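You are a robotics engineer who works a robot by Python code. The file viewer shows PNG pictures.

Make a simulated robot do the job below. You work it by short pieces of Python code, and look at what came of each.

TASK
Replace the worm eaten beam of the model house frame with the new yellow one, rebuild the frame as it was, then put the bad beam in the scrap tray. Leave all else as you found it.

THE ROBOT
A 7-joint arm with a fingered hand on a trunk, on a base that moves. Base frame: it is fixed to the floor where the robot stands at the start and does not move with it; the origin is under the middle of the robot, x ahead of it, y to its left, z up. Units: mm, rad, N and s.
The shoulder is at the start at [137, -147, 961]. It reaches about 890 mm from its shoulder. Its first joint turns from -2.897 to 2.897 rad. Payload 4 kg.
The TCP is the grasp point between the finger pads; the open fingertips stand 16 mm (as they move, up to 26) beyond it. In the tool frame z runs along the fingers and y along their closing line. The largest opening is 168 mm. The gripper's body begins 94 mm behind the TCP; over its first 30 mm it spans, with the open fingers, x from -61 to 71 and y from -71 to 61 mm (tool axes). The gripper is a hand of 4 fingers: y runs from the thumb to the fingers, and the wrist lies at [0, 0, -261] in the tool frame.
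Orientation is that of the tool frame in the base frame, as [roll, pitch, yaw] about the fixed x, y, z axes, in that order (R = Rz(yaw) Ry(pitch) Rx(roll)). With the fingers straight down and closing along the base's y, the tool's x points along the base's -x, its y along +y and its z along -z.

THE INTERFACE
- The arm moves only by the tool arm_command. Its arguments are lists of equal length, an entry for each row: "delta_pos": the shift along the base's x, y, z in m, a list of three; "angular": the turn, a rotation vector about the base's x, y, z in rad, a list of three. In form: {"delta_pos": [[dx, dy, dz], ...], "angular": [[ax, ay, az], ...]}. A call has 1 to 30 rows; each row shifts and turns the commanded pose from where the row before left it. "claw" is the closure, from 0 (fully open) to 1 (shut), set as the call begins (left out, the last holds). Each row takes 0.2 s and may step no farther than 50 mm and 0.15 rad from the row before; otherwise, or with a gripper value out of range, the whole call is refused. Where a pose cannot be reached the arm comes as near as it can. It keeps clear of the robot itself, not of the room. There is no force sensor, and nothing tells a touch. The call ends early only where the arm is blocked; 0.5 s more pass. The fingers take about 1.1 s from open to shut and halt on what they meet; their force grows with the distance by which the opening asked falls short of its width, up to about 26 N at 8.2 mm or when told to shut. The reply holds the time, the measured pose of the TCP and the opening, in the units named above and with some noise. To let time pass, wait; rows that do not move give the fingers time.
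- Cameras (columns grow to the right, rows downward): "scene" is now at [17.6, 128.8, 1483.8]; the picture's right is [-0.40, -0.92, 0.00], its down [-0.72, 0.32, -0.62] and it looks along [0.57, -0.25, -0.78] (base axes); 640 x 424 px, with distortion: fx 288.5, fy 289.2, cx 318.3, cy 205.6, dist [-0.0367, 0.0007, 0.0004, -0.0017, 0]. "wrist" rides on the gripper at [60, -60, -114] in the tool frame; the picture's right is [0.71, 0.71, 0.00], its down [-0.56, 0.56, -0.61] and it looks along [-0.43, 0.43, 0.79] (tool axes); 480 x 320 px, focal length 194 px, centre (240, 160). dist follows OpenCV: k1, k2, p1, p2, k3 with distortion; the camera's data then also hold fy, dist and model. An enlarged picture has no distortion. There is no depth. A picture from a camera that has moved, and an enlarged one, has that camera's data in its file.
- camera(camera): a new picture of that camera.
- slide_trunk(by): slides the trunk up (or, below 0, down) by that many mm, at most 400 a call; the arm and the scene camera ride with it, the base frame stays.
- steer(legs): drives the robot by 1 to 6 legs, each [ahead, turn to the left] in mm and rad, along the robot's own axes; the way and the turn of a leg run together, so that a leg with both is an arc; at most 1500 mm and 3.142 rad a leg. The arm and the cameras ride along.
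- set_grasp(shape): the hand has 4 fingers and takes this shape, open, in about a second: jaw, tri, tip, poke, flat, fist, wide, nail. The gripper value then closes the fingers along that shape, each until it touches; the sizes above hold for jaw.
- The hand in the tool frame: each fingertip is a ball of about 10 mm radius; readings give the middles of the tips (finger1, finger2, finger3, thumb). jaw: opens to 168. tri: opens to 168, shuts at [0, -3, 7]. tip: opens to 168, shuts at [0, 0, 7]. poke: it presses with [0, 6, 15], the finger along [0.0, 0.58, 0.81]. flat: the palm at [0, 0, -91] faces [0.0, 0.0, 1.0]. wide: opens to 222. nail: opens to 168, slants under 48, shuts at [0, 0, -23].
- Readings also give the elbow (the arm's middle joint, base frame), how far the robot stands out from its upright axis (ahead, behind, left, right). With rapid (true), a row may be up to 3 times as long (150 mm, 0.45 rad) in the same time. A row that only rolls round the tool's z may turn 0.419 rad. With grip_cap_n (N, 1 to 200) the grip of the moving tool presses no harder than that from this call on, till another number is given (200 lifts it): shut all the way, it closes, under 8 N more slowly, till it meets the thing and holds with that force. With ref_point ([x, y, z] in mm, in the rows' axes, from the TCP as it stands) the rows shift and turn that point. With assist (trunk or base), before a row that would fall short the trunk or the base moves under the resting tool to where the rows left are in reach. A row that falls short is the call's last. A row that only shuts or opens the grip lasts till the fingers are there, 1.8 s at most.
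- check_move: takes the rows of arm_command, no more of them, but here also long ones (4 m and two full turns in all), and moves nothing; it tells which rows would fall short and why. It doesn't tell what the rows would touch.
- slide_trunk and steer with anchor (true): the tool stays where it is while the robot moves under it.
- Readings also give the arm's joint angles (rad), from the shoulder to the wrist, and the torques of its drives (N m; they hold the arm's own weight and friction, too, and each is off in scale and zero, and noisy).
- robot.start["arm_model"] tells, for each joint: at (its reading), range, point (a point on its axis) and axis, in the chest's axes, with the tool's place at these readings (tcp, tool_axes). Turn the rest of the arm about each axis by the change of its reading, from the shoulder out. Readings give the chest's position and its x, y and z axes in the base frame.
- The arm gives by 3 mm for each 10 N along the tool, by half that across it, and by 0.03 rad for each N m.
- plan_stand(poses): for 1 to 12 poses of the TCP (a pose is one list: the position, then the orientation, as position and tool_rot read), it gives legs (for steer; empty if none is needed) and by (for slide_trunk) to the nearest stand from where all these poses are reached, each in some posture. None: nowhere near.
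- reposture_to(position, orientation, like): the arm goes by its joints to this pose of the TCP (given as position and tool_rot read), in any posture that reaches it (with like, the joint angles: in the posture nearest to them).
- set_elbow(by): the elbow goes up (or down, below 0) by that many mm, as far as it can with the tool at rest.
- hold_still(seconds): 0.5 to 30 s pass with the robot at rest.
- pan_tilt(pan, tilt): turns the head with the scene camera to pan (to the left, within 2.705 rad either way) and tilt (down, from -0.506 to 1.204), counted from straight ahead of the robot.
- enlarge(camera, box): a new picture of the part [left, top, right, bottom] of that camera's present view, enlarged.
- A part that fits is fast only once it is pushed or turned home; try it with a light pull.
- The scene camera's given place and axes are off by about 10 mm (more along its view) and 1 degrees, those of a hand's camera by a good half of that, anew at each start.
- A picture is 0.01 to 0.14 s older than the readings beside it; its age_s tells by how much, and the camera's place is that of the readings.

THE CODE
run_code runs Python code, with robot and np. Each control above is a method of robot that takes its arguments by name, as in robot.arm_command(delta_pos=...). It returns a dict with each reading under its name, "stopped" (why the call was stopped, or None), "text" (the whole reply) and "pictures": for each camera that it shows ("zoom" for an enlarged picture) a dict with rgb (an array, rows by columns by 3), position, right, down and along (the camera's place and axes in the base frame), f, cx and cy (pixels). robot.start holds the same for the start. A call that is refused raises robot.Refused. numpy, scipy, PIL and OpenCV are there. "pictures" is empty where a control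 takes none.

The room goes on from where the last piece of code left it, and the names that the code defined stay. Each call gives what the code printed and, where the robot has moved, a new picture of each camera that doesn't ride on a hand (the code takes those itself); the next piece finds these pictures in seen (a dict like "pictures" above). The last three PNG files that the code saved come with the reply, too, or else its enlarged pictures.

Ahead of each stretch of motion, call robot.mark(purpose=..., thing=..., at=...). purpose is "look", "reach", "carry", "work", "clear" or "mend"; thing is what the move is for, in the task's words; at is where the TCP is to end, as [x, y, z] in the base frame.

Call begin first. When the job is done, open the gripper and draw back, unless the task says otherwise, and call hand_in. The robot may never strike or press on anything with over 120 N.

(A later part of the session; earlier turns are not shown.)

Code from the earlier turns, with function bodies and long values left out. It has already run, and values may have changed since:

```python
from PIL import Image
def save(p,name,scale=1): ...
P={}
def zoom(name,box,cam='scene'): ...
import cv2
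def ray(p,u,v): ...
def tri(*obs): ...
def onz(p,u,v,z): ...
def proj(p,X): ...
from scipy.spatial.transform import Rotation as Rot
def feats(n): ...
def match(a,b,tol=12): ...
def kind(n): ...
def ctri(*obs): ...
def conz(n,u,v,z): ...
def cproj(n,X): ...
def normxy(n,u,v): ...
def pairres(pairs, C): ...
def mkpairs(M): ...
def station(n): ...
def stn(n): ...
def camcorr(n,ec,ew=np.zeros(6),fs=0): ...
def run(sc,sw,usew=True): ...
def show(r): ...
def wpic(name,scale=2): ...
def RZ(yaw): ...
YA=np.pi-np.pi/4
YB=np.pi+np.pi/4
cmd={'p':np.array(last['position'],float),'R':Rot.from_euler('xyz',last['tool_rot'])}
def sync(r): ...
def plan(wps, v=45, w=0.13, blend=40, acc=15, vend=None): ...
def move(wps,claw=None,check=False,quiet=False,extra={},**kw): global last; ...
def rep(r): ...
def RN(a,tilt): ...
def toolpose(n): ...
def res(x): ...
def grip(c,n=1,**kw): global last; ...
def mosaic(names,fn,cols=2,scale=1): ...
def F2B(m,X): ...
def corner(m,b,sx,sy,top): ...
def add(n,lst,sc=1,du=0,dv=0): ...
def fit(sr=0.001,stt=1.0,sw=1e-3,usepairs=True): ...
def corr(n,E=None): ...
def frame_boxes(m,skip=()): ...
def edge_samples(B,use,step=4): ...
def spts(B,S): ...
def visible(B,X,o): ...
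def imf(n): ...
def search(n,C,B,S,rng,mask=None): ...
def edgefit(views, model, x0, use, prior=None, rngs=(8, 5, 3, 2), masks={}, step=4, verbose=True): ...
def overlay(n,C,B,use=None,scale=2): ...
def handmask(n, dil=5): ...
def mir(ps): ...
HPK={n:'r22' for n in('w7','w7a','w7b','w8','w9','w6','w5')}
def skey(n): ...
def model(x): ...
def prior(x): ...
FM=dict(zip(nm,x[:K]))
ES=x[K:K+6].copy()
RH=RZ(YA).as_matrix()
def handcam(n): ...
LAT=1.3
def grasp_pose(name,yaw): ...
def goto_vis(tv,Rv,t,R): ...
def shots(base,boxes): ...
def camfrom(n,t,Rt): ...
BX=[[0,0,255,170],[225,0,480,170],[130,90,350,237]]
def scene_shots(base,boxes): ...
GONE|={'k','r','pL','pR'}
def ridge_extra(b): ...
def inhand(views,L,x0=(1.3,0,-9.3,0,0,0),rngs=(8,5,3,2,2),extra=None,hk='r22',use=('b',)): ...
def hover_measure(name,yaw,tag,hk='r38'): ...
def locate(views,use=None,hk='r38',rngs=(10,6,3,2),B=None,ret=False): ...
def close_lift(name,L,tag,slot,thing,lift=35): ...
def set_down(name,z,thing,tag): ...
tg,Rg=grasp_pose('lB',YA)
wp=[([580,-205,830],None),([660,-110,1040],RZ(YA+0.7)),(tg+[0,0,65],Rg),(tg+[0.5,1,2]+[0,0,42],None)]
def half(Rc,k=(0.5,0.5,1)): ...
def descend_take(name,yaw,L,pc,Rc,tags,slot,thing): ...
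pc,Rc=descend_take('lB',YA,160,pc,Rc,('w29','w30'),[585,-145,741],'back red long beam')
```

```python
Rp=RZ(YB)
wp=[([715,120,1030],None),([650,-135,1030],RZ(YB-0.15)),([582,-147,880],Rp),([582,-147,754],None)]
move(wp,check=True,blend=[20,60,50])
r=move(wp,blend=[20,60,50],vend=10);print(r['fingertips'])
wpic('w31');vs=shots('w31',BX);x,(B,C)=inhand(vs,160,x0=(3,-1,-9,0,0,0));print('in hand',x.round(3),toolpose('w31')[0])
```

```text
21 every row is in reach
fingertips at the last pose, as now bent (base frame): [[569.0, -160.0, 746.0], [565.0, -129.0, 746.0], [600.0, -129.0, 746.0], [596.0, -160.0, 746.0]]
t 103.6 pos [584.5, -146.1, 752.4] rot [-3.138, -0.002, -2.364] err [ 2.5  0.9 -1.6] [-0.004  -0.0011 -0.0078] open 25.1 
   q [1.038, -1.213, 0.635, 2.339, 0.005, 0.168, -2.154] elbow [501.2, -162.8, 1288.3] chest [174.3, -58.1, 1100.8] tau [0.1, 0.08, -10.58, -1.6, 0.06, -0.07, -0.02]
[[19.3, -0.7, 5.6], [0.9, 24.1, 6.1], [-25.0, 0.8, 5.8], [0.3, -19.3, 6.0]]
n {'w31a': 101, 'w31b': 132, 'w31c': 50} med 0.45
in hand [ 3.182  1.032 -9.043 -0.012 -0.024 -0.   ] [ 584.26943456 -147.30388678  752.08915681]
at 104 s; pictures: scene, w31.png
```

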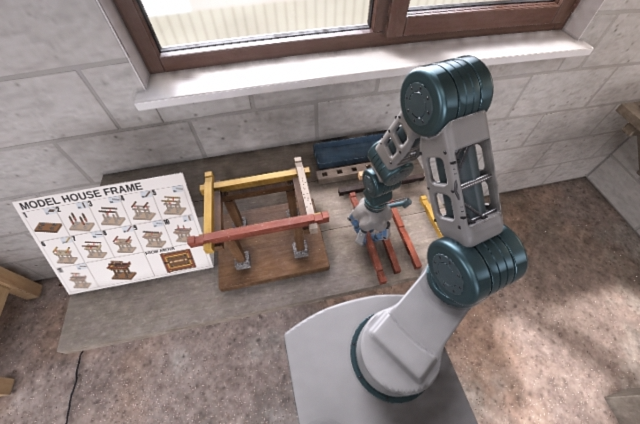

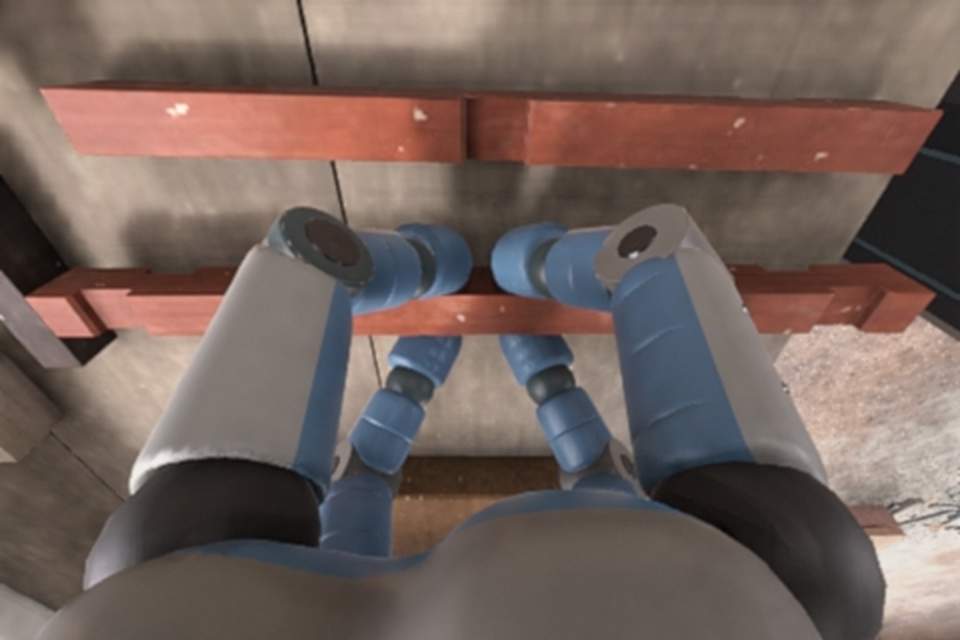

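```python
set_down('lB',742,'back red long beam','w32')
tg,Rg=grasp_pose('lF',YA)
robot.mark(purpose='reach',thing='front red long beam',at=tg.round().tolist())
wp=[([582,-147,830],None),([570,-130,1040],RZ(YA+0.9)),(tg+[0,0,65],Rg),(tg+[0,0.5,1.5]+[0,0,42],None)]
move(wp,check=True,blend=[50,70,20])
r=move(wp,blend=[50,70,20],vend=10)
pc,Rc=hover_measure('lF',YA,'w33');save(P['w32'],'w32.png',1.5)
```

```text
t 104.7 pos [582.5, -145.3, 739.3] rot [-3.139, -0.002, -2.361] err [ 0.5  1.7 -2.7] [-0.0033 -0.0004 -0.0048] open 24.9 
   q [1.037, -1.213, 0.688, 2.328, 0.005, 0.126, -2.152] elbow [510.3, -158.5, 1282.1] chest [174.3, -58.1, 1100.8] tau [0.1, 0.43, -10.66, -1.81, 0.0, 0.0, -0.05]
t 106.0 pos [582.6, -145.4, 739.1] rot [-3.138, 0.0, -2.364] err [ 0.6  1.6 -2.9] [-0.0026 -0.0025 -0.0078] open 63.2 
   q [1.037, -1.213, 0.688, 2.328, 0.005, 0.124, -2.152] elbow [510.3, -158.5, 1282.1] chest [174.3, -58.1, 1100.8] tau [-0.11, 0.17, -10.78, -1.39, 0.02, 0.01, -0.06]
   tips [[41.0, 0.1, 5.8], [0.1, 40.8, 5.5], [-40.7, 0.4, 6.1], [0.3, -41.6, 7.7]] None
[ 582.82491057 -147.53192684  739.46938193]
17 every row is in reach
fingertips at the last pose, as now bent (base frame): [[513.0, 182.0, 1010.0], [571.0, 181.0, 1010.0], [571.0, 123.0, 1010.0], [513.0, 124.0, 1009.0]]
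t 110.0 pos [537.7, 152.3, 1016.9] rot [-3.138, -0.002, 2.35] err [-4.   0.1 -1.8] [-0.0011  0.004   0.0029] open 63.2 
   q [0.339, -1.37, -0.045, 2.039, -0.005, 1.152, 0.281] elbow [402.1, -89.5, 1362.5] chest [173.1, -58.9, 1099.8] tau [0.37, 0.0, -7.21, -5.85, -0.18, -0.03, -0.07]
n {'w33a': 83, 'w33b': 90, 'w33c': 264} med 0.49
visual pose [ 538.4  152.7 1015.7] vs given [ 0.1558  1.0625 -0.8924  0.0005 -0.0008 -0.001 ]  cmd-vis [ 3.2 -0.5  3. ] [ 0.0038 -0.0016 -0.0012]
to target [  3.2  -1.  -40.5] [ 0.0038 -0.0016 -0.0012]
at 110 s; pictures: scene, m.png, w32.png
```

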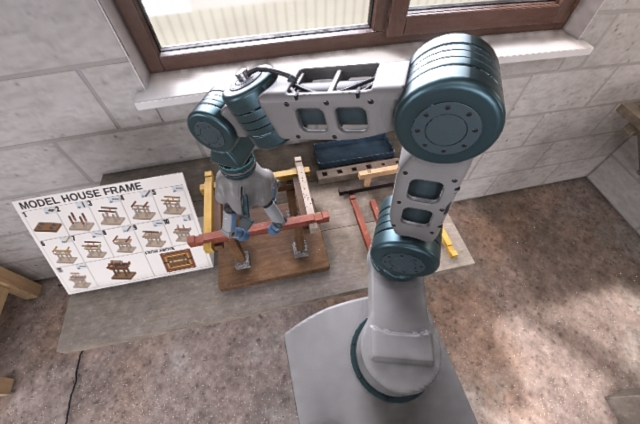

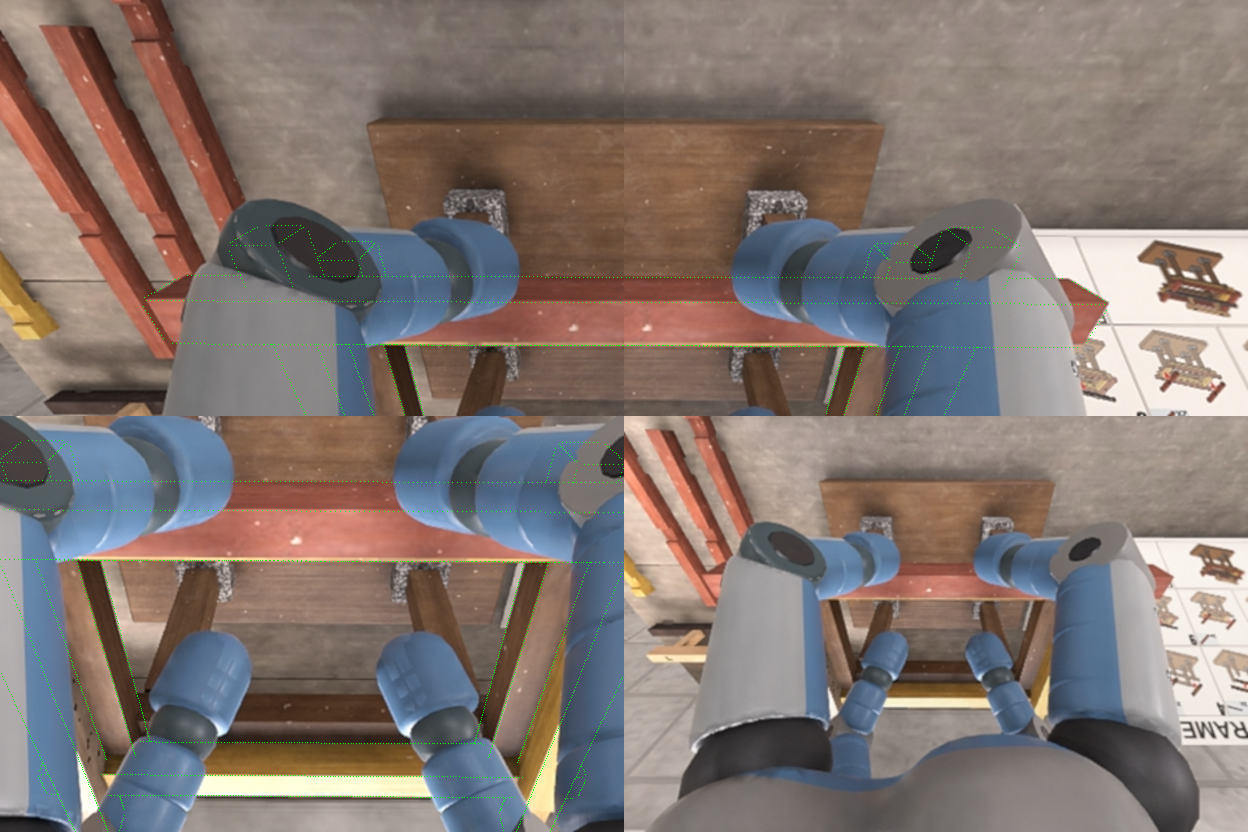

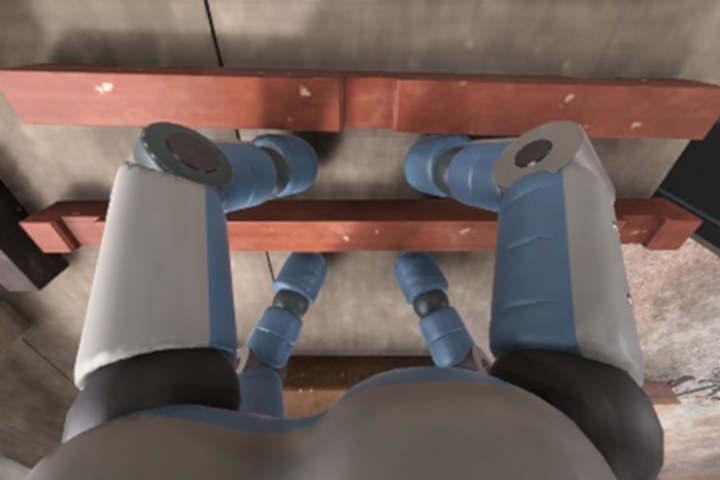

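```python
def descend_take(name,yaw,L,pc,Rc,tags,slot,thing):
    tg,_=grasp_pose(name,yaw);pc=0.5*pc+0.5*(tg+[0.7,0.8,1.5])+[0,0,1.0]
    move([([pc[0],pc[1],pc[2]+25],half(Rc)),(pc,None)],v=25,acc=10,vend=7,blend=10)
    pc,Rc=hover_measure(name,yaw,tags[0]);d=pc-cmd['p'];i=0 if yaw==YA else 1
    if abs(d[i])<2 and abs(d[1-i])<3.5 and abs(d[2]+1)<2.2: close_lift(name,L,tags[1],slot,thing)
    else: print('NOT CLOSED',d)
    return pc,Rc
pc,Rc=descend_take('lF',YA,160,pc,Rc,('w34','w35'),[582,-85,741],'front red long beam')
```

```text
t 111.0 pos [542.6, 151.3, 976.8] rot [-3.136, -0.002, 2.343] err [-1.1 -0.5 -1.6] [-0.0044  0.0062 -0.0029] open 63.2 
   q [0.347, -1.365, 0.026, 2.114, -0.005, 1.007, 0.274] elbow [414.2, -72.5, 1357.6] chest [173.3, -58.7, 1099.8] tau [-0.21, -0.11, -8.29, -5.59, 0.01, -0.01, 0.01]
n {'w34a': 92, 'w34b': 92, 'w34c': 114} med 0.43
visual pose [542.7 151.5 975.8] vs given [-0.1719 -0.4617  0.5941  0.      0.0012 -0.0001]  cmd-vis [1.  0.3 2.7] [ 0.0042 -0.0057  0.0048]
to target [-1.   0.2 -0.6] [ 0.0024 -0.0048  0.006 ]
t 112.9 pos [543.3, 151.0, 976.7] rot [-3.138, -0.002, 2.343] err [-0.4 -0.8 -1.7] [-0.003   0.0048 -0.0029] open 28.9 
   q [0.347, -1.367, 0.023, 2.114, -0.005, 1.007, 0.274] elbow [414.2, -72.5, 1357.6] chest [173.2, -58.7, 1099.8] tau [0.29, 0.07, -7.86, -5.75, 0.05, -0.03, -0.06]
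   tips [[24.5, 0.3, 6.8], [0.1, 23.4, 7.2], [-23.7, 0.3, 7.5], [-0.1, -25.2, 7.0]] None
n {'w35a': 97, 'w35b': 94, 'w35c': 49} med 0.54
visual pose [541.9 151.7 976. ] vs given [-0.131   0.2931 -0.0092  0.0012 -0.0002 -0.0008]  cmd-vis [1.7 0.2 2.5] [ 0.0032 -0.0031  0.0053]
n {'w35a': 151, 'w35b': 162, 'w35c': 45} med 0.59
in hand [ 1.263  2.057 -9.864 -0.009 -0.012  0.   ]
t 114.4 pos [544.5, 151.2, 1010.0] rot [-3.138, -0.002, 2.343] err [ 0.8 -0.6 -3.4] [-0.003   0.0048 -0.0029] open 30.7 
   q [0.337, -1.346, -0.031, 2.049, -0.007, 1.127, 0.269] elbow [407.3, -83.9, 1362.0] chest [173.3, -58.7, 1099.8] tau [-0.25, -0.23, -8.05, -6.59, 0.01, 0.12, -0.01]
[[22.3, -0.2, 5.8], [-0.4, 22.8, 6.0], [-22.3, 0.2, 5.6], [-0.6, -21.7, 4.8]]
n {'w35ha': 156, 'w35hb': 153, 'w35hc': 51} med 0.62
in hand [ 1.321 -0.493 -8.297 -0.004  0.001  0.002]
at 114 s; pictures: scene, w35h.png, m.png
```

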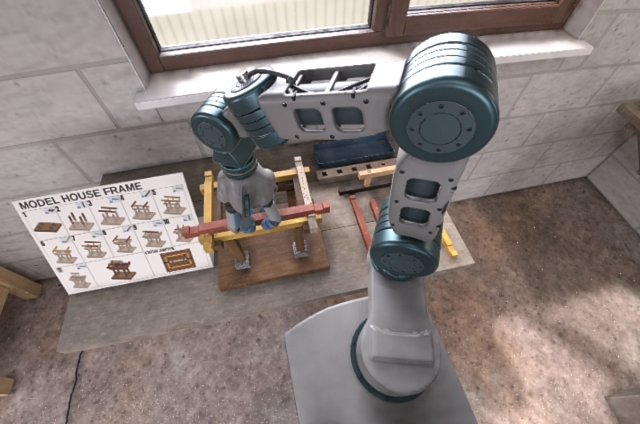

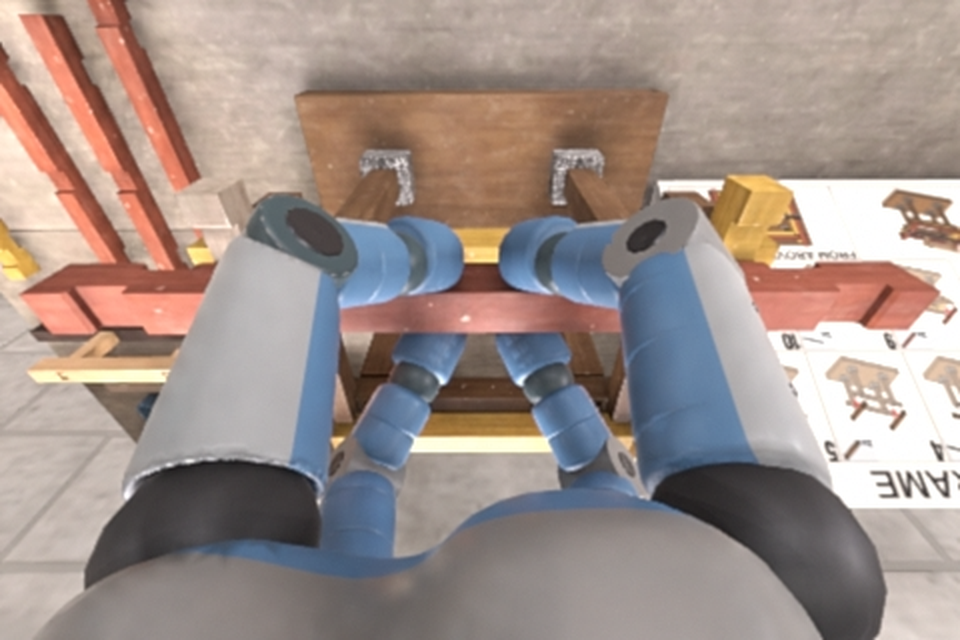

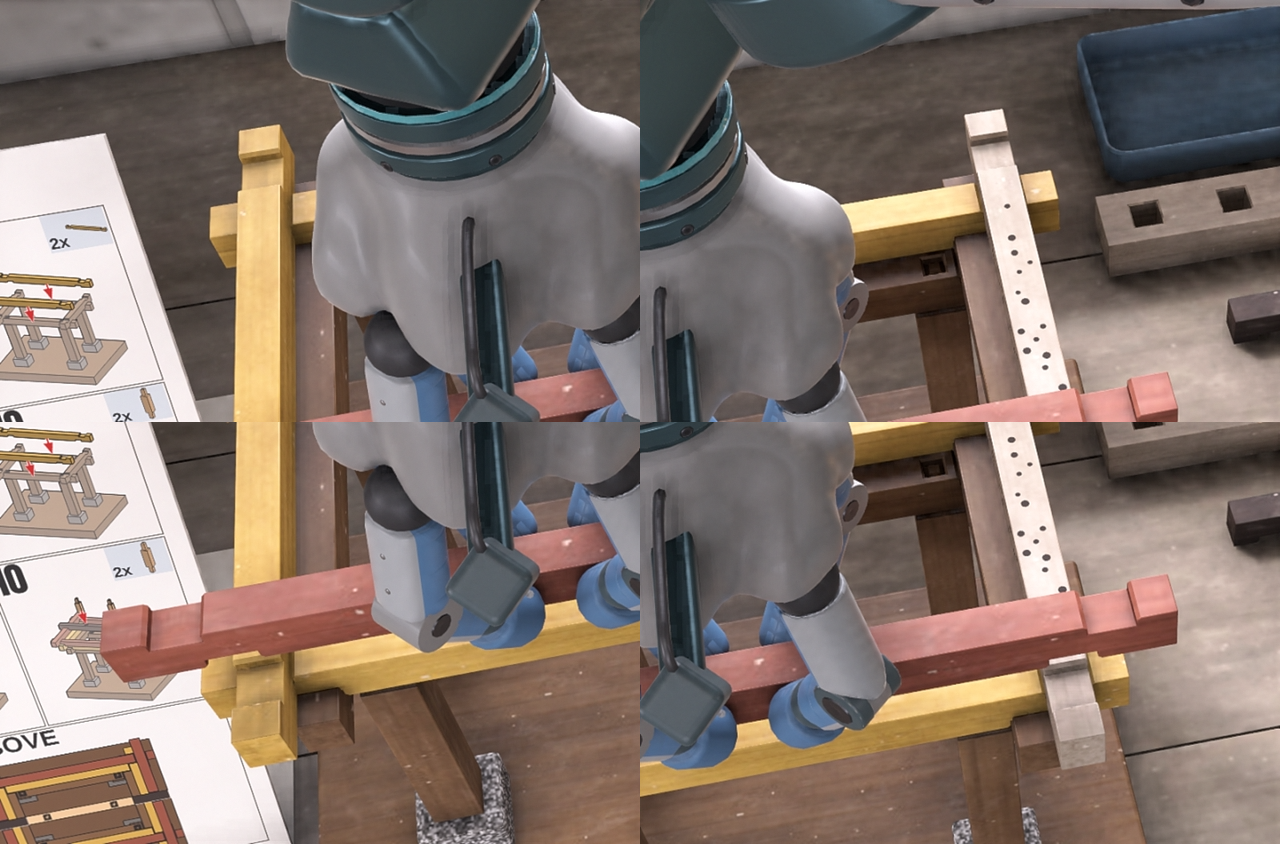

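```python
wp=[([565,125,1030],None),([630,-95,1030],RZ(YB-0.05)),([582,-86,880],RZ(YB)),([582,-86,754],None)]
move(wp,check=True,blend=[20,50,50])
r=move(wp,blend=[20,50,50],vend=10);print(r['fingertips'])
wpic('w36');vs=shots('w36',BX);x,(B,C)=inhand(vs,160,x0=(1.3,-0.5,-8.3,0,0,0));print('in hand',x.round(3),toolpose('w36')[0])
```

```text
21 every row is in reach
fingertips at the last pose, as now bent (base frame): [[567.0, -102.0, 746.0], [567.0, -71.0, 746.0], [598.0, -71.0, 746.0], [598.0, -102.0, 747.0]]
t 119.3 pos [582.5, -85.6, 753.1] rot [-3.137, -0.003, -2.36] err [ 0.5  0.4 -0.9] [-0.0054 -0.0011 -0.0038] open 31.0 
   q [1.011, -1.393, 0.681, 2.279, 0.005, 0.182, -1.948] elbow [501.8, -119.5, 1287.8] chest [172.9, -57.8, 1107.6] tau [0.87, 0.03, -11.37, -1.83, -0.01, 0.1, -0.03]
[[22.3, -0.2, 5.8], [-0.4, 22.8, 6.0], [-22.3, 0.2, 5.6], [-0.6, -21.7, 4.8]]
n {'w36a': 146, 'w36b': 149, 'w36c': 51} med 0.67
in hand [ 1.385  0.057 -8.311 -0.011 -0.017 -0.003] [583.94347966 -88.25039295 751.68175007]
at 119 s; pictures: scene, w36.png
```

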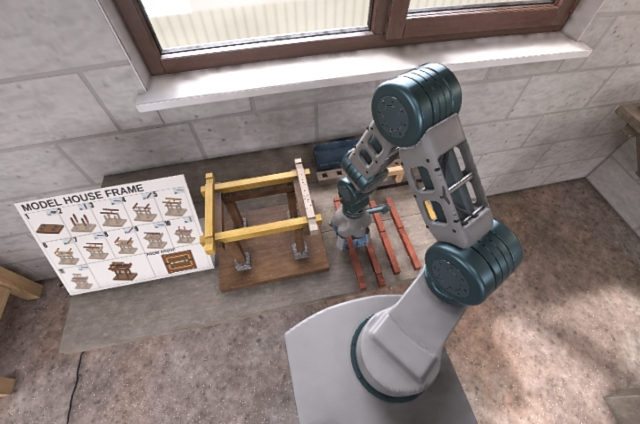

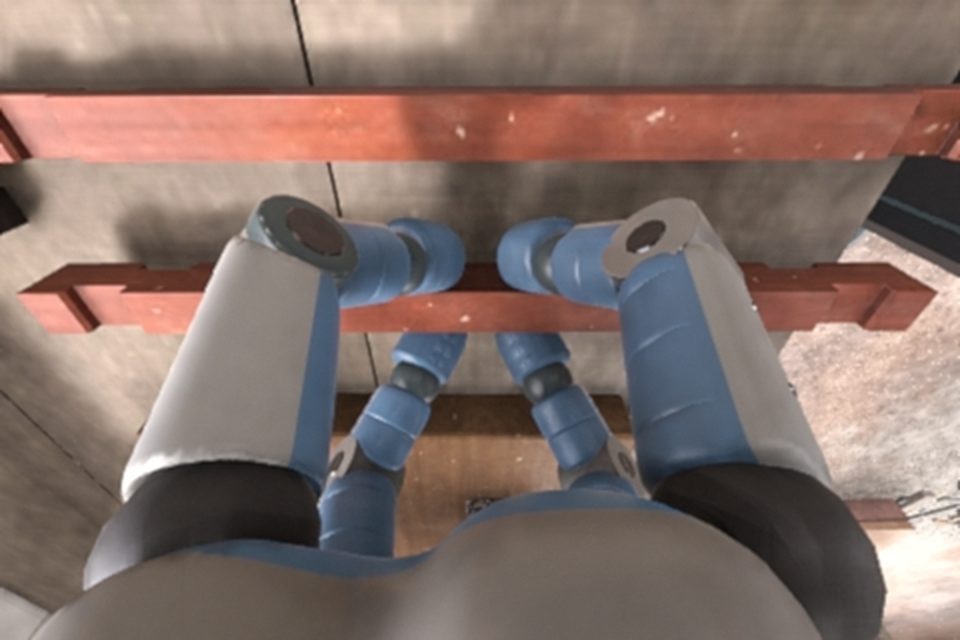

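```python
set_down('lF',741.5,'front red long beam','w37')
tg,Rg=grasp_pose('yR',YB)
robot.mark(purpose='reach',thing='worm eaten beam',at=tg.round().tolist())
wp=[([582,-86,830],None),([600,-88,1030],None),(tg+[0,0,66],Rg),(tg+[0.7,1.3,1.5]+[0,0,42],None)]
move(wp,check=True,blend=[40,55,20])
r=move(wp,blend=[40,55,20],vend=10)
pc,Rc=hover_measure('yR',YB,'w38');save(P['w37'],'w37.png',1.5)
```

```text
t 120.9 pos [583.7, -86.7, 739.1] rot [-3.139, -0.003, -2.36] err [ 1.7 -0.7 -2.4] [-0.004   0.0003 -0.0038] open 31.1 
   q [1.007, -1.388, 0.731, 2.265, 0.005, 0.145, -1.948] elbow [509.9, -114.7, 1279.1] chest [172.7, -58.0, 1107.6] tau [-0.02, 0.03, -11.66, -1.43, 0.0, 0.07, -0.06]
t 122.1 pos [583.5, -86.8, 739.2] rot [-3.137, -0.003, -2.36] err [ 1.5 -0.8 -2.3] [-0.0054 -0.0011 -0.0038] open 63.8 
   q [1.007, -1.389, 0.73, 2.267, 0.005, 0.143, -1.946] elbow [509.9, -114.7, 1279.1] chest [172.7, -58.0, 1107.6] tau [-0.36, 0.17, -11.46, -1.65, 0.01, 0.03, -0.03]
   tips [[41.2, 0.6, 5.8], [-0.3, 40.3, 7.6], [-41.4, 0.2, 6.5], [-1.0, -41.3, 4.7]] None
[583.06978095 -86.07814544 738.73636955]
12 every row is in reach
fingertips at the last pose, as now bent (base frame): [[603.0, 2.0, 999.0], [604.0, 60.0, 997.0], [662.0, 60.0, 999.0], [661.0, 2.0, 999.0]]
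t 125.1 pos [631.4, 30.5, 1005.6] rot [3.141, -0.002, -2.36] err [-1.2 -0.4 -1.1] [-0.001   0.0018  0.0053] open 63.1 
   q [0.695, -1.288, 0.087, 1.958, 0.002, 1.096, -1.735] elbow [413.6, -126.8, 1364.8] chest [172.8, -58.0, 1107.6] tau [0.46, 0.29, -9.28, -5.85, -0.11, -0.08, -0.09]
n {'w38a': 77, 'w38b': 77, 'w38c': 182} med 0.27
visual pose [ 632.7   29.2 1004.3] vs given [-0.6149 -0.7595 -0.6983 -0.0005 -0.      0.0008]  cmd-vis [-0.1  1.7  2.4] [ 0.0007 -0.0005 -0.0032]
to target [ -0.8   0.4 -41.1] [ 0.0007 -0.0005 -0.0032]
at 125 s; pictures: scene, m.png, w37.png
```

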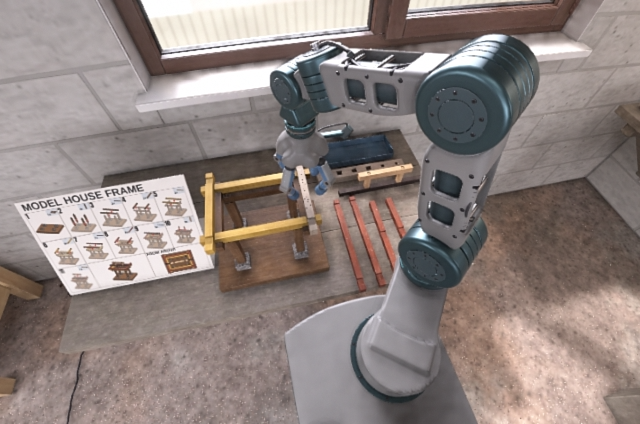

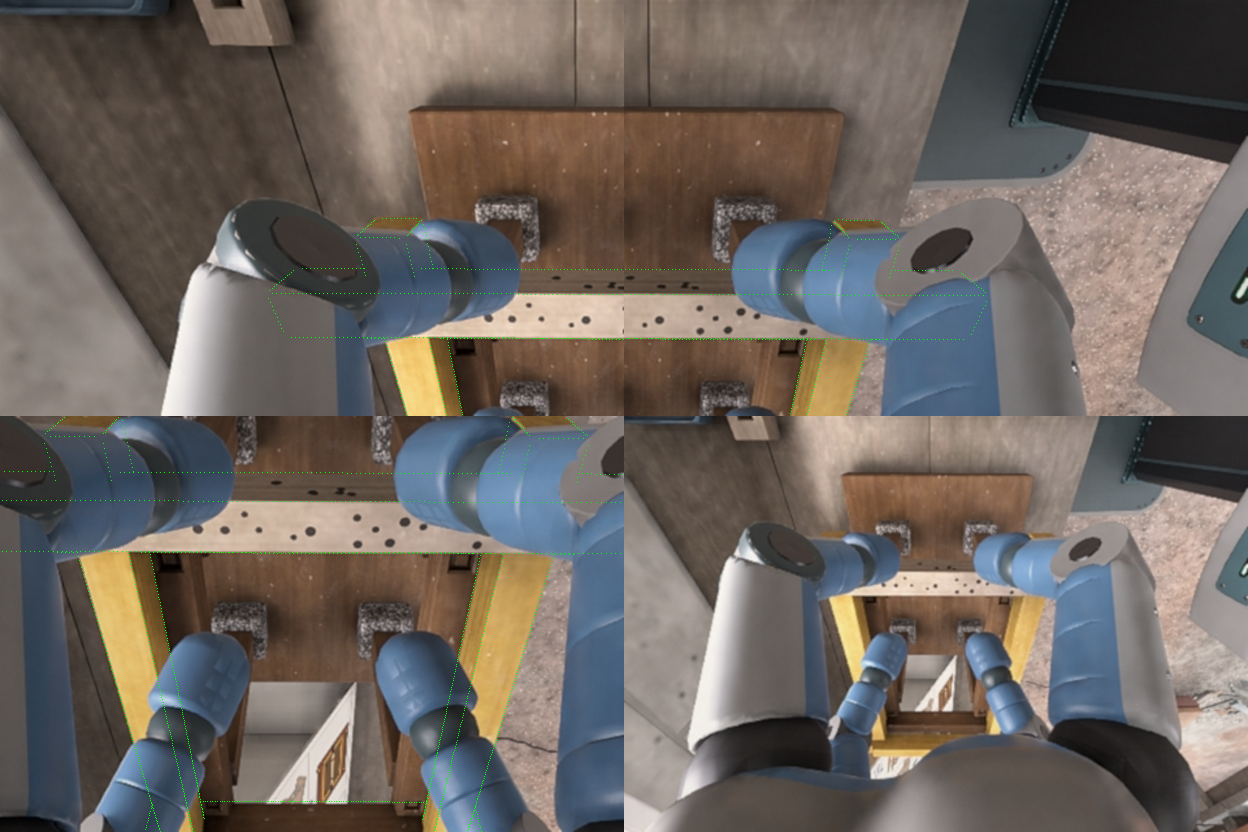

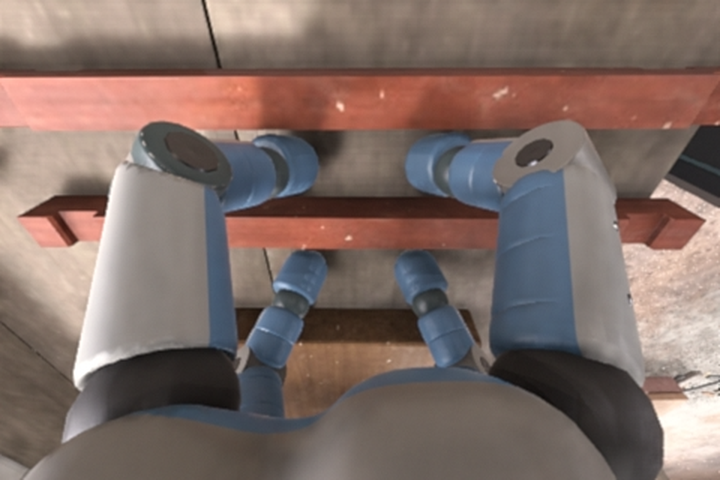

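```python
pc,Rc=descend_take('yR',YB,115,pc,Rc,('w39','w40'),[575,-325,741],'worm eaten beam')
```

```text
t 126.4 pos [631.8, 31.1, 964.4] rot [-3.14, -0.002, -2.371] err [-0.4  0.3 -1.8] [-0.0029  0.0006 -0.0025] open 63.1 
   q [0.747, -1.351, 0.178, 1.997, 0.002, 0.969, -1.716] elbow [426.1, -121.4, 1358.5] chest [173.0, -58.2, 1105.0] tau [0.22, 0.05, -10.13, -5.41, -0.1, -0.09, -0.02]
n {'w39a': 52, 'w39b': 52, 'w39c': 144} med 0.26
visual pose [632.2  29.6 962.7] vs given [ 0.8728 -0.4918 -1.3584 -0.0007  0.0002  0.0002]  cmd-vis [-0.1  1.2  3.4] [0.0022 0.0009 0.0007]
to target [-0.4 -0.1  0.5] [0.0018 0.0012 0.0039]
t 128.3 pos [631.9, 31.1, 964.4] rot [-3.142, -0.001, -2.371] err [-0.3  0.3 -1.8] [-0.0007  0.0012 -0.0025] open 31.4 
   q [0.747, -1.351, 0.178, 1.997, 0.002, 0.967, -1.716] elbow [426.1, -121.4, 1358.5] chest [173.0, -58.1, 1105.0] tau [-0.06, 0.36, -9.57, -5.7, 0.03, -0.01, -0.06]
   tips [[24.8, -0.3, 6.2], [0.0, 23.1, 6.0], [-22.8, 0.2, 6.1], [0.2, -23.9, 5.4]] None
n {'w40a': 34, 'w40b': 36, 'w40c': 56} med 0.45
visual pose [632.5  30.7 962.8] vs given [ 1.1157  0.5833 -1.3531 -0.0004  0.0001 -0.0002]  cmd-vis [-0.4  0.1  3.4] [0.0012 0.0012 0.0012]
n {'w40a': 75, 'w40b': 76, 'w40c': 49} med 0.38
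in hand [ 0.787  1.652 -9.154 -0.013 -0.02  -0.006]
t 129.7 pos [629.1, 30.8, 997.6] rot [-3.142, -0.001, -2.371] err [-3.1  0.  -3.6] [-0.0007  0.0012 -0.0025] open 29.7 
   q [0.733, -1.337, 0.11, 1.951, 0.002, 1.08, -1.717] elbow [414.1, -125.9, 1363.6] chest [172.9, -58.2, 1105.0] tau [-0.41, 0.1, -9.28, -5.94, 0.05, 0.05, -0.05]
[[22.9, -0.2, 6.1], [-0.6, 21.2, 5.7], [-21.2, 0.1, 5.3], [0.0, -22.4, 6.0]]
n {'w40ha': 76, 'w40hb': 85, 'w40hc': 50} med 0.33
in hand [ 0.804  2.058 -8.237 -0.034 -0.014  0.001]
at 130 s; pictures: scene, w40h.png, m.png
```

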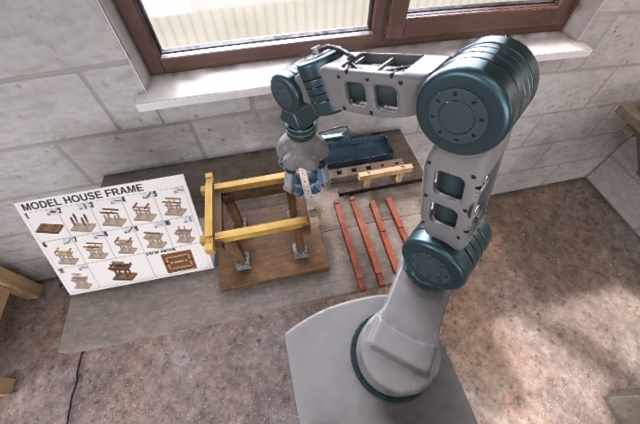

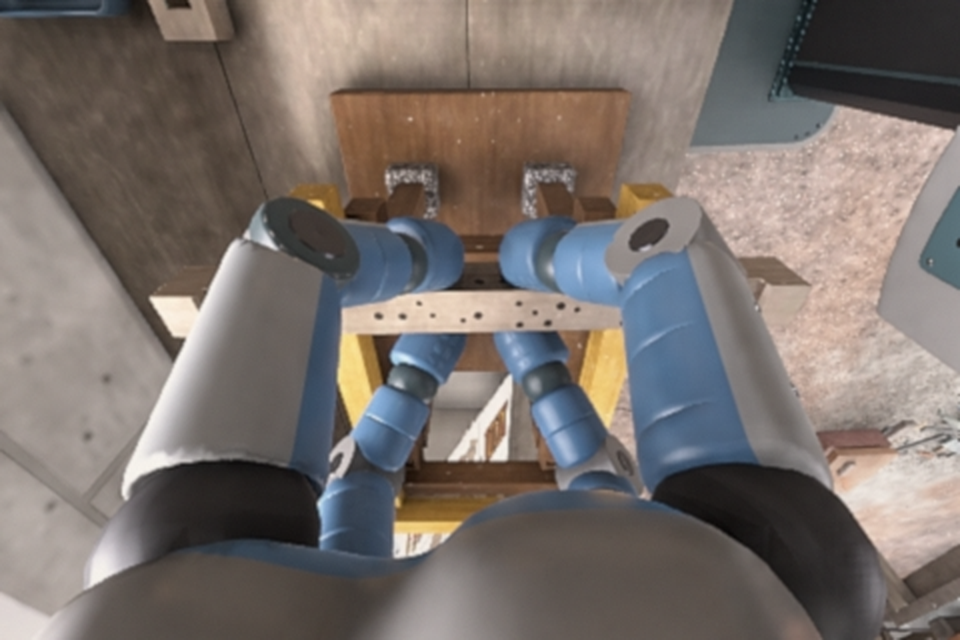

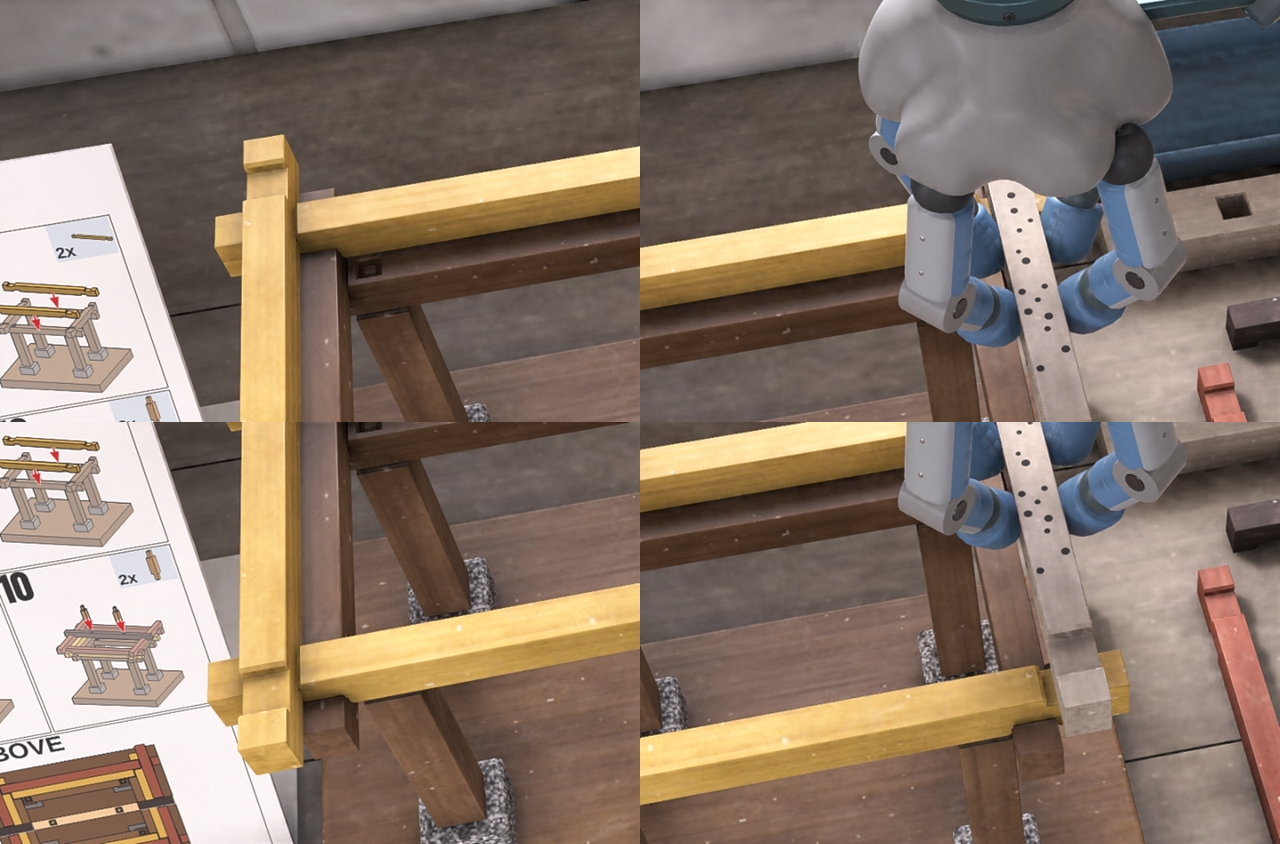

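```python
def handmask_scene(n,C,t,Rt):
    H,W=P[n]['rgb'].shape[:2];m=np.zeros((H,W),np.uint8);sp=[([0,0,-125],66)]+[([0,0,z],42) for z in range(-160,-300,-20)]
    for d in([1,0],[0,1],[-1,0],[0,-1]):
        pts=np.array([[22,5],[66,-32],[48,-90]])
        for a,b in zip(pts[:-1],pts[1:]):
            for s in np.linspace(0,1,6): rr,z=a+(b-a)*s;sp.append(([d[0]*rr,d[1]*rr,z],15))
    sp+=[([60*s,-60*s,-120],20) for s in(0.6,0.8,1.0,1.1)]
    for c,rad in sp:
        X=t+Rt@np.array(c,float);z=(X-C['position'])@C['along'];u,v=proj(C,X)[0]
        cv2.circle(m,(int(u),int(v)),int(rad*C['f']/z*1.08),1,-1)
    return m>0
LEN={'yR':115,'cR':130,'cL':130,'lB':160,'lF':160,'k':160}
def joint(name,wv,sv,x0=(1.3,0,-8.5,0,0,0),hk='r22',rngs=(8,5,3,2,2),show=True):
    for n in wv: HPK[n]=hk
    t0,R0=toolpose(wv[0]);F=frame_boxes(FM,GONE|{name});L=LEN[name];x0=np.array(x0,float)
    def parts(x):
        Rt=Rot.from_rotvec(x[3:6]).as_matrix()@R0;t=t0+x[:3];Rh=Rt@RH.T
        return t,Rt,t+Rh@x[12:15],Rh@Rot.from_rotvec(x[15:18]).as_matrix()
    def model(x):
        t,Rt,c,Rb=parts(x);B=dict(F);B['b']=(c,Rb,np.array([9,L,11.]))
        if name=='k':
            B['r']=(c+Rb@[0,0,71.8],Rb,np.array([9,95,11.]))
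            for s in(-1,1): B['p%d'%s]=(c+Rb@[0,60*s,36],Rb,np.array([8,8,25.]))
        C={n:camfrom(n,t,Rt) for n in wv};C.update({n:camcorr(n,ES+x[6:12]) for n in sv});return B,C
    X0=np.r_[np.zeros(12),x0];masks={n:handmask(n,3) for n in wv};masks.update({n:handmask_scene(n,camcorr(n,ES),t0,R0) for n in sv})
    sig=np.r_[2,2,2,.0006,.0006,.0006,1,1,1,.0006,.0006,.0006,5,10,5,.03,.02,.03]
    x=edgefit(wv+sv,model,X0,[k for k in F if k[0] in 'clym']+['b'],lambda x:(x-X0)/sig,rngs=rngs,masks=masks,step=3)
    t,Rt,c,Rb=parts(x);cs,Rs,_=frame_boxes(FM)[name]
    if name[0] in 'cy': Rs=Rs@Rot.from_rotvec([0,0,np.pi/2]).as_matrix()
    dR=Rot.from_matrix(Rs@Rb.T);e=[(c+s*Rb[:,1]*(L-40))-(cs+s*Rs[:,1]*(L-40)) for s in(-1,1)]
    print('tool',t.round(1),'cmd-vis',(cmd['p']-t).round(1),'in hand',x[12:].round(3),'\n beam-seat',(c-cs).round(2),'turn needed',dR.as_rotvec().round(4),'ends',np.round(e,1).tolist())
    if show:
        B,C=model(x);ims=[overlay(n,C[n],B,scale=1.33 if n[0]=='w' else 1) for n in wv[:2]+sv];mosaic(ims,'m.png')
    return dict(t=t,Rt=Rt,c=c,Rb=Rb,cs=cs,Rs=Rs,dR=dR,x=x)
J=joint('yR',['w40ha','w40hb','w40hc'],['f40b','f40d','f40a','f40c'])
```

```text
n {'w40ha': 49, 'w40hb': 58, 'w40hc': 108, 'f40b': 148, 'f40d': 356, 'f40a': 296, 'f40c': 297} med 0.58
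tool [631.1  29.6 997. ] cmd-vis [1.  1.2 4.2] in hand [ 1.113 -0.178 -8.417 -0.013 -0.028  0.014] 
 beam-seat [-0.56 -0.2  34.35] turn needed [-0.0277  0.0148 -0.0102] ends [[-0.6, 0.6, 35.4], [-0.6, -0.9, 33.2]]
at 130 s; pictures: m.png
```

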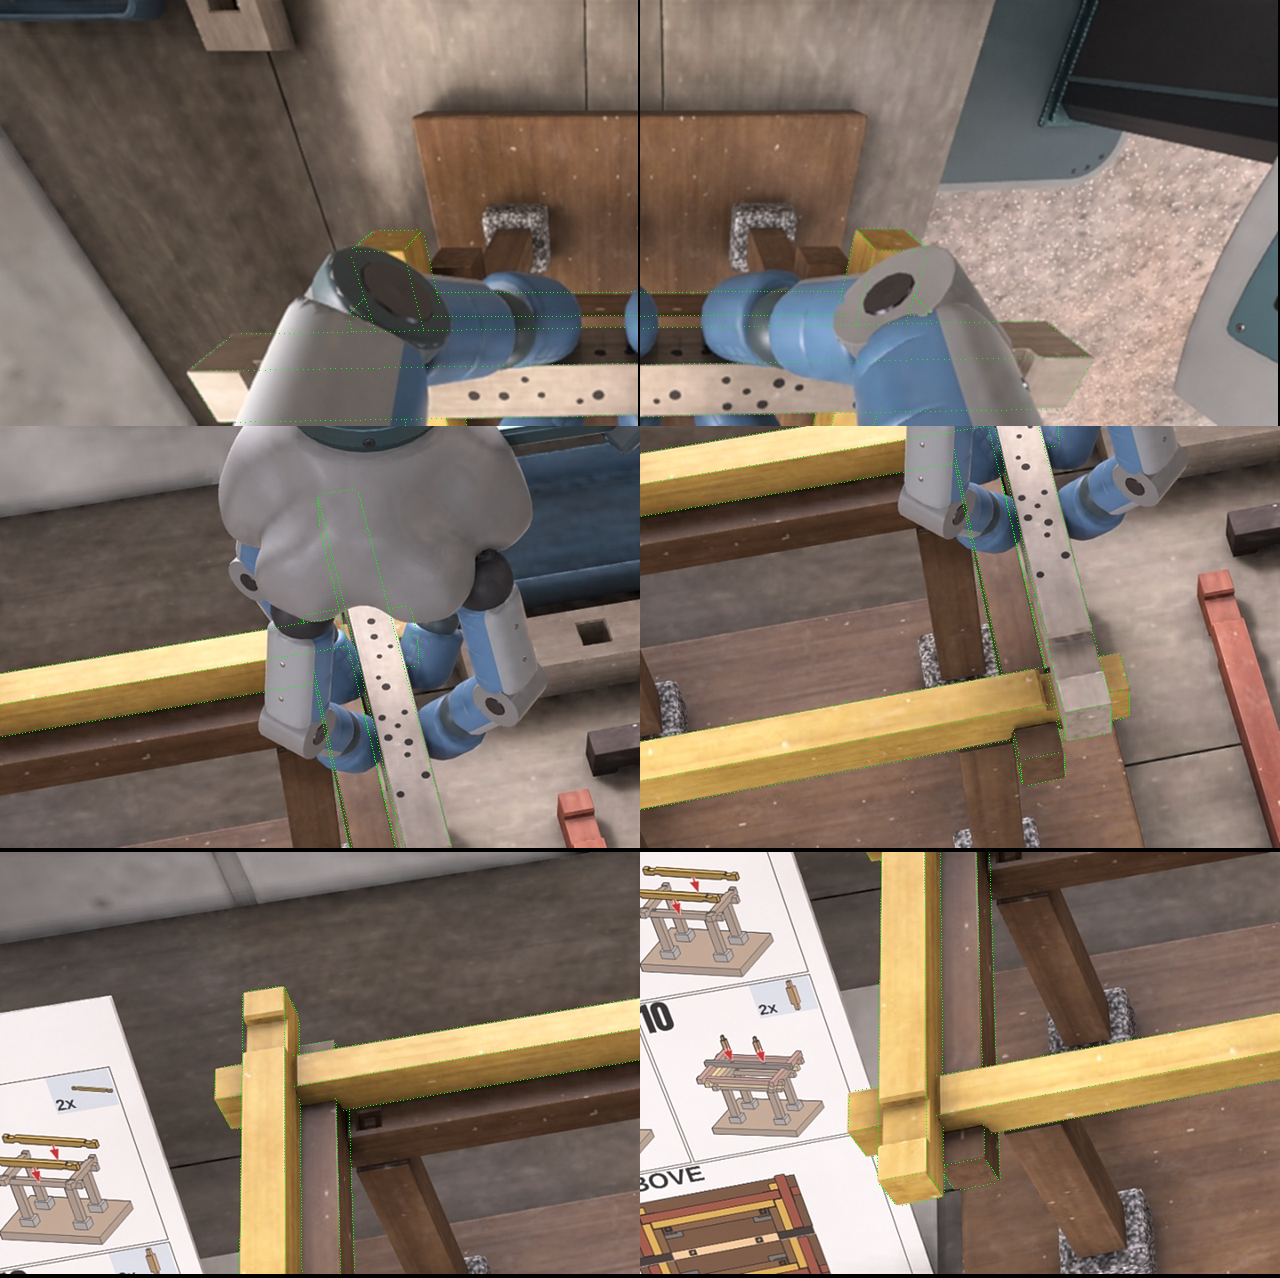

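```python
wp=[([615,-100,1010],None),([575,-325,900],RZ(YB)),([575,-325,754],None)]
move(wp,check=True,blend=[60,60])
r=move(wp,blend=[60,60],vend=10);print(r['fingertips'])
wpic('w41');print(toolpose('w41')[0])
vs=shots('w41',BX)
TZ=720.6
def on_table(views,L,c0,yaw0,hk='r38',rngs=(10,6,3,2),truss=False,show=True):
    for n in views: HPK[n]=hk
    t0,R0=toolpose(views[0]);C={n:camfrom(n,t0,R0) for n in views}
    X0=np.r_[c0[0],c0[1],TZ+11,yaw0]
    def model(x):
        R=Rot.from_rotvec([0,0,x[3]]).as_matrix();B={'b':(x[:3],R,np.array([9,L,11.]))}
        if truss:
            B['r']=(x[:3]+[0,0,71.8],R,np.array([9,95,11.]))
            for s in(-1,1): B['p%d'%s]=(x[:3]+R@[0,60*s,36],R,np.array([8,8,25.]))
        return B,C
    x=edgefit(views,model,X0,['b','r'] if truss else ['b'],lambda x:(x-X0)/np.r_[10,10,0.5,.05],rngs=rngs,masks={n:handmask(n,3) for n in views},step=2)
    print('on table',x.round(3),'tool',t0.round(1),'cmd-given',(cmd['p']-t0).round(1))
    if show: B,C=model(x);mosaic([overlay(n,C[n],B,scale=1.3) for n in views],'m.png')
    return x
xN=on_table(vs[:2],115,[572.5,-384],np.pi/2+0.015,hk='r22',rngs=(14,8,4,2))
```

```text
15 every row is in reach
fingertips at the last pose, as now bent (base frame): [[559.0, -341.0, 746.0], [560.0, -310.0, 746.0], [590.0, -309.0, 747.0], [590.0, -340.0, 746.0]]
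t 133.2 pos [573.5, -325.0, 752.2] rot [3.141, 0.001, -2.357] err [-1.5  0.  -1.8] [ 0.0011 -0.0003 -0.0008] open 30.0 
   q [1.358, -0.993, 0.737, 2.11, 0.0, 0.295, -2.695] elbow [459.9, -284.1, 1279.5] chest [173.8, -57.4, 1106.9] tau [-0.05, 0.01, -12.52, -2.4, 0.04, -0.14, -0.02]
[[22.9, -0.2, 6.1], [-0.6, 21.2, 5.7], [-21.2, 0.1, 5.3], [0.0, -22.4, 6.0]]
[ 575.66213613 -326.08838005  751.76992511]
n {'w41a': 185, 'w41b': 193} med 0.41
on table [ 573.211 -384.441  729.541    1.581] tool [ 575.7 -326.1  751.8] cmd-given [-0.7  1.1  2.2]
at 133 s; pictures: scene, w41.png, m.png
```

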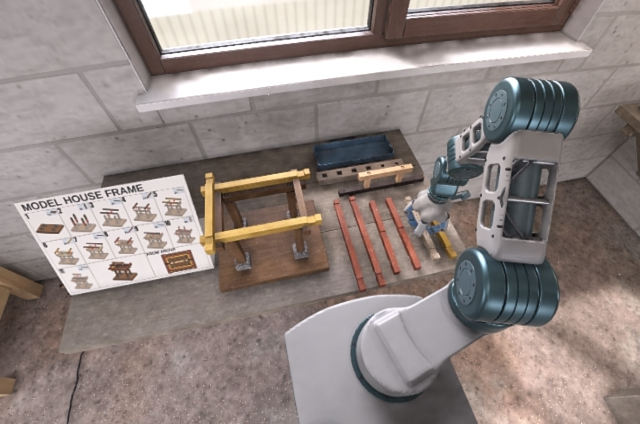

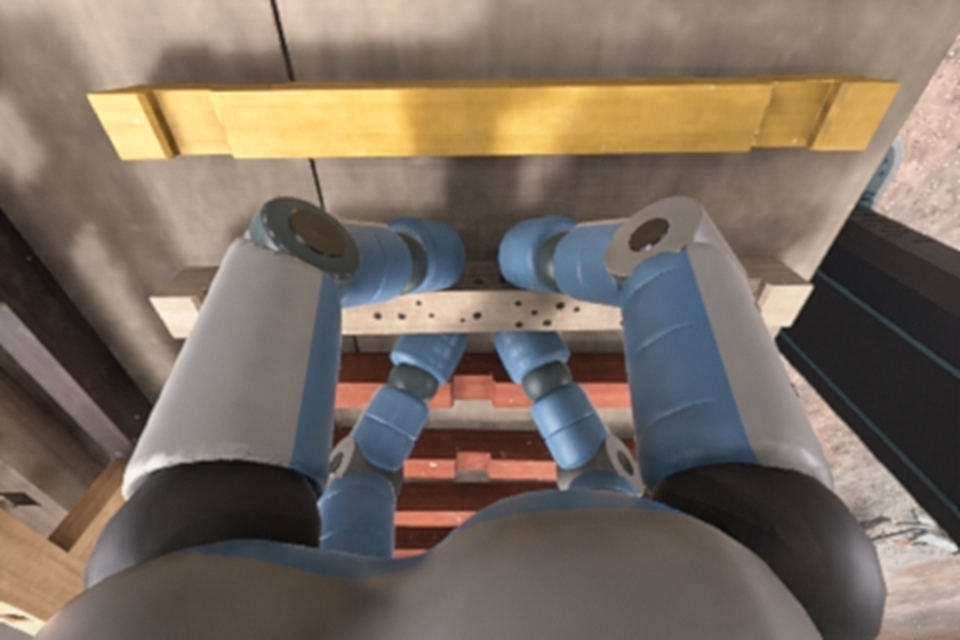

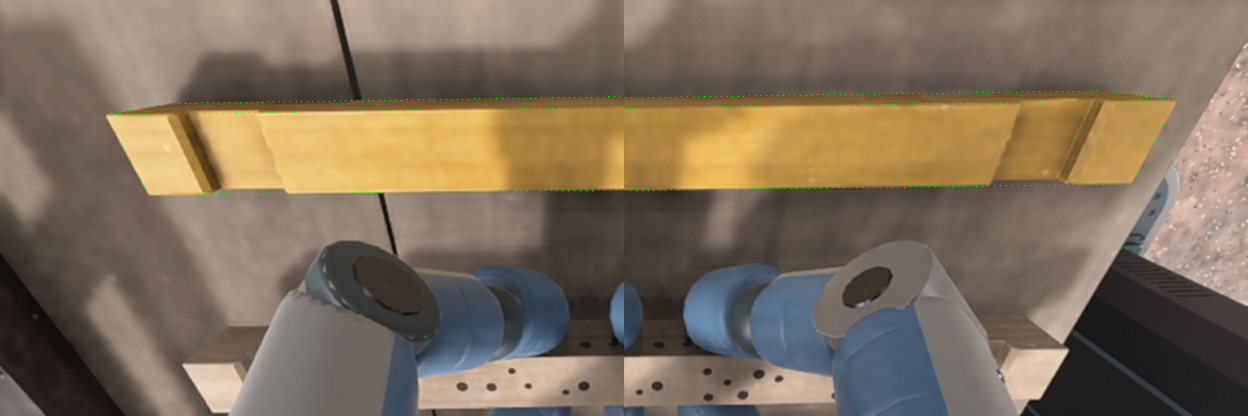

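```python
set_down('bad',741.5,'worm eaten beam','w42')
xN=on_table(['w42a','w42b'],115,xN[:2],xN[3],show=False)
def table_target(x):
    ax=Rot.from_rotvec([0,0,x[3]]).apply([1,0,0]);return np.r_[(x[:3]-LAT*ax)[:2],742.3],RZ(YA+x[3])
tg,Rg=table_target(xN);tg=tg+[0,0.7,0];print(tg)
robot.mark(purpose='reach',thing='new yellow beam',at=tg.round().tolist())
wp=[([575,-325,795],None),([tg[0],tg[1],795],Rg),(tg,None)]
move(wp,check=True,blend=20)
r=move(wp,blend=20,v=30,acc=12,vend=7)
def check_table(tag,L,x,truss=False):
    wpic(tag,0);vs=shots(tag,BX);xi,(B,C)=inhand(vs,L,x0=(1.3,0,-9.5,0,0,0),hk='r38',extra=ridge_extra if truss else None)
    print('rel. hand',xi.round(3));mosaic([overlay(n,C[n],B,scale=1.3) for n in vs]+[np.array(Image.fromarray(P[tag]['rgb']).resize((624,416)))],'m.png');return xi
xi=check_table('w43',115,xN)
```

```text
t 134.3 pos [574.6, -324.9, 740.3] rot [3.141, 0.001, -2.357] err [-0.4  0.1 -1.2] [ 0.0011 -0.0003 -0.0008] open 29.9 
   q [1.353, -0.988, 0.78, 2.096, 0.0, 0.265, -2.697] elbow [470.3, -287.5, 1267.6] chest [173.9, -57.4, 1106.9] tau [-0.1, 0.06, -12.8, -2.37, 0.07, -0.07, -0.02]
t 135.4 pos [574.7, -324.9, 740.6] rot [-3.14, 0.001, -2.357] err [-0.3  0.1 -0.9] [-0.0004 -0.0018 -0.0008] open 64.5 
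   q [1.354, -0.988, 0.778, 2.098, 0.0, 0.265, -2.697] elbow [470.0, -286.0, 1267.1] chest [173.9, -57.4, 1106.9] tau [0.36, 0.17, -12.34, -2.33, -0.01, -0.05, -0.03]
   tips [[41.1, -0.8, 7.2], [-0.9, 41.1, 6.6], [-41.2, -0.3, 6.5], [0.1, -41.6, 5.8]] None
[ 575.07793549 -325.53156094  739.81263391]
n {'w42a': 180, 'w42b': 187} med 0.52
on table [ 572.839 -383.889  729.85     1.581] tool [ 575.1 -325.5  739.8] cmd-given [-0.1  0.5  1.7]
[ 572.8527413  -384.48912942  742.3       ]
6 every row is in reach
fingertips at the last pose, as now bent (base frame): [[544.0, -414.0, 733.0], [543.0, -356.0, 733.0], [601.0, -355.0, 734.0], [602.0, -413.0, 734.0]]
t 137.5 pos [572.5, -384.6, 738.2] rot [-3.14, -0.001, -2.348] err [-0.4 -0.1 -4.1] [-0.0018 -0.0004 -0.0023] open 64.4 
   q [1.435, -0.929, 0.843, 1.944, 0.0, 0.353, -2.847] elbow [453.9, -322.3, 1255.3] chest [173.7, -58.4, 1108.5] tau [0.37, -0.25, -13.87, -2.55, -0.02, -0.08, -0.09]
n {'w43a': 105, 'w43b': 107, 'w43c': 177} med 0.16
rel. hand [ 1.635 -0.097 -9.968 -0.01  -0.016 -0.005]
at 138 s; pictures: scene, m.png
```

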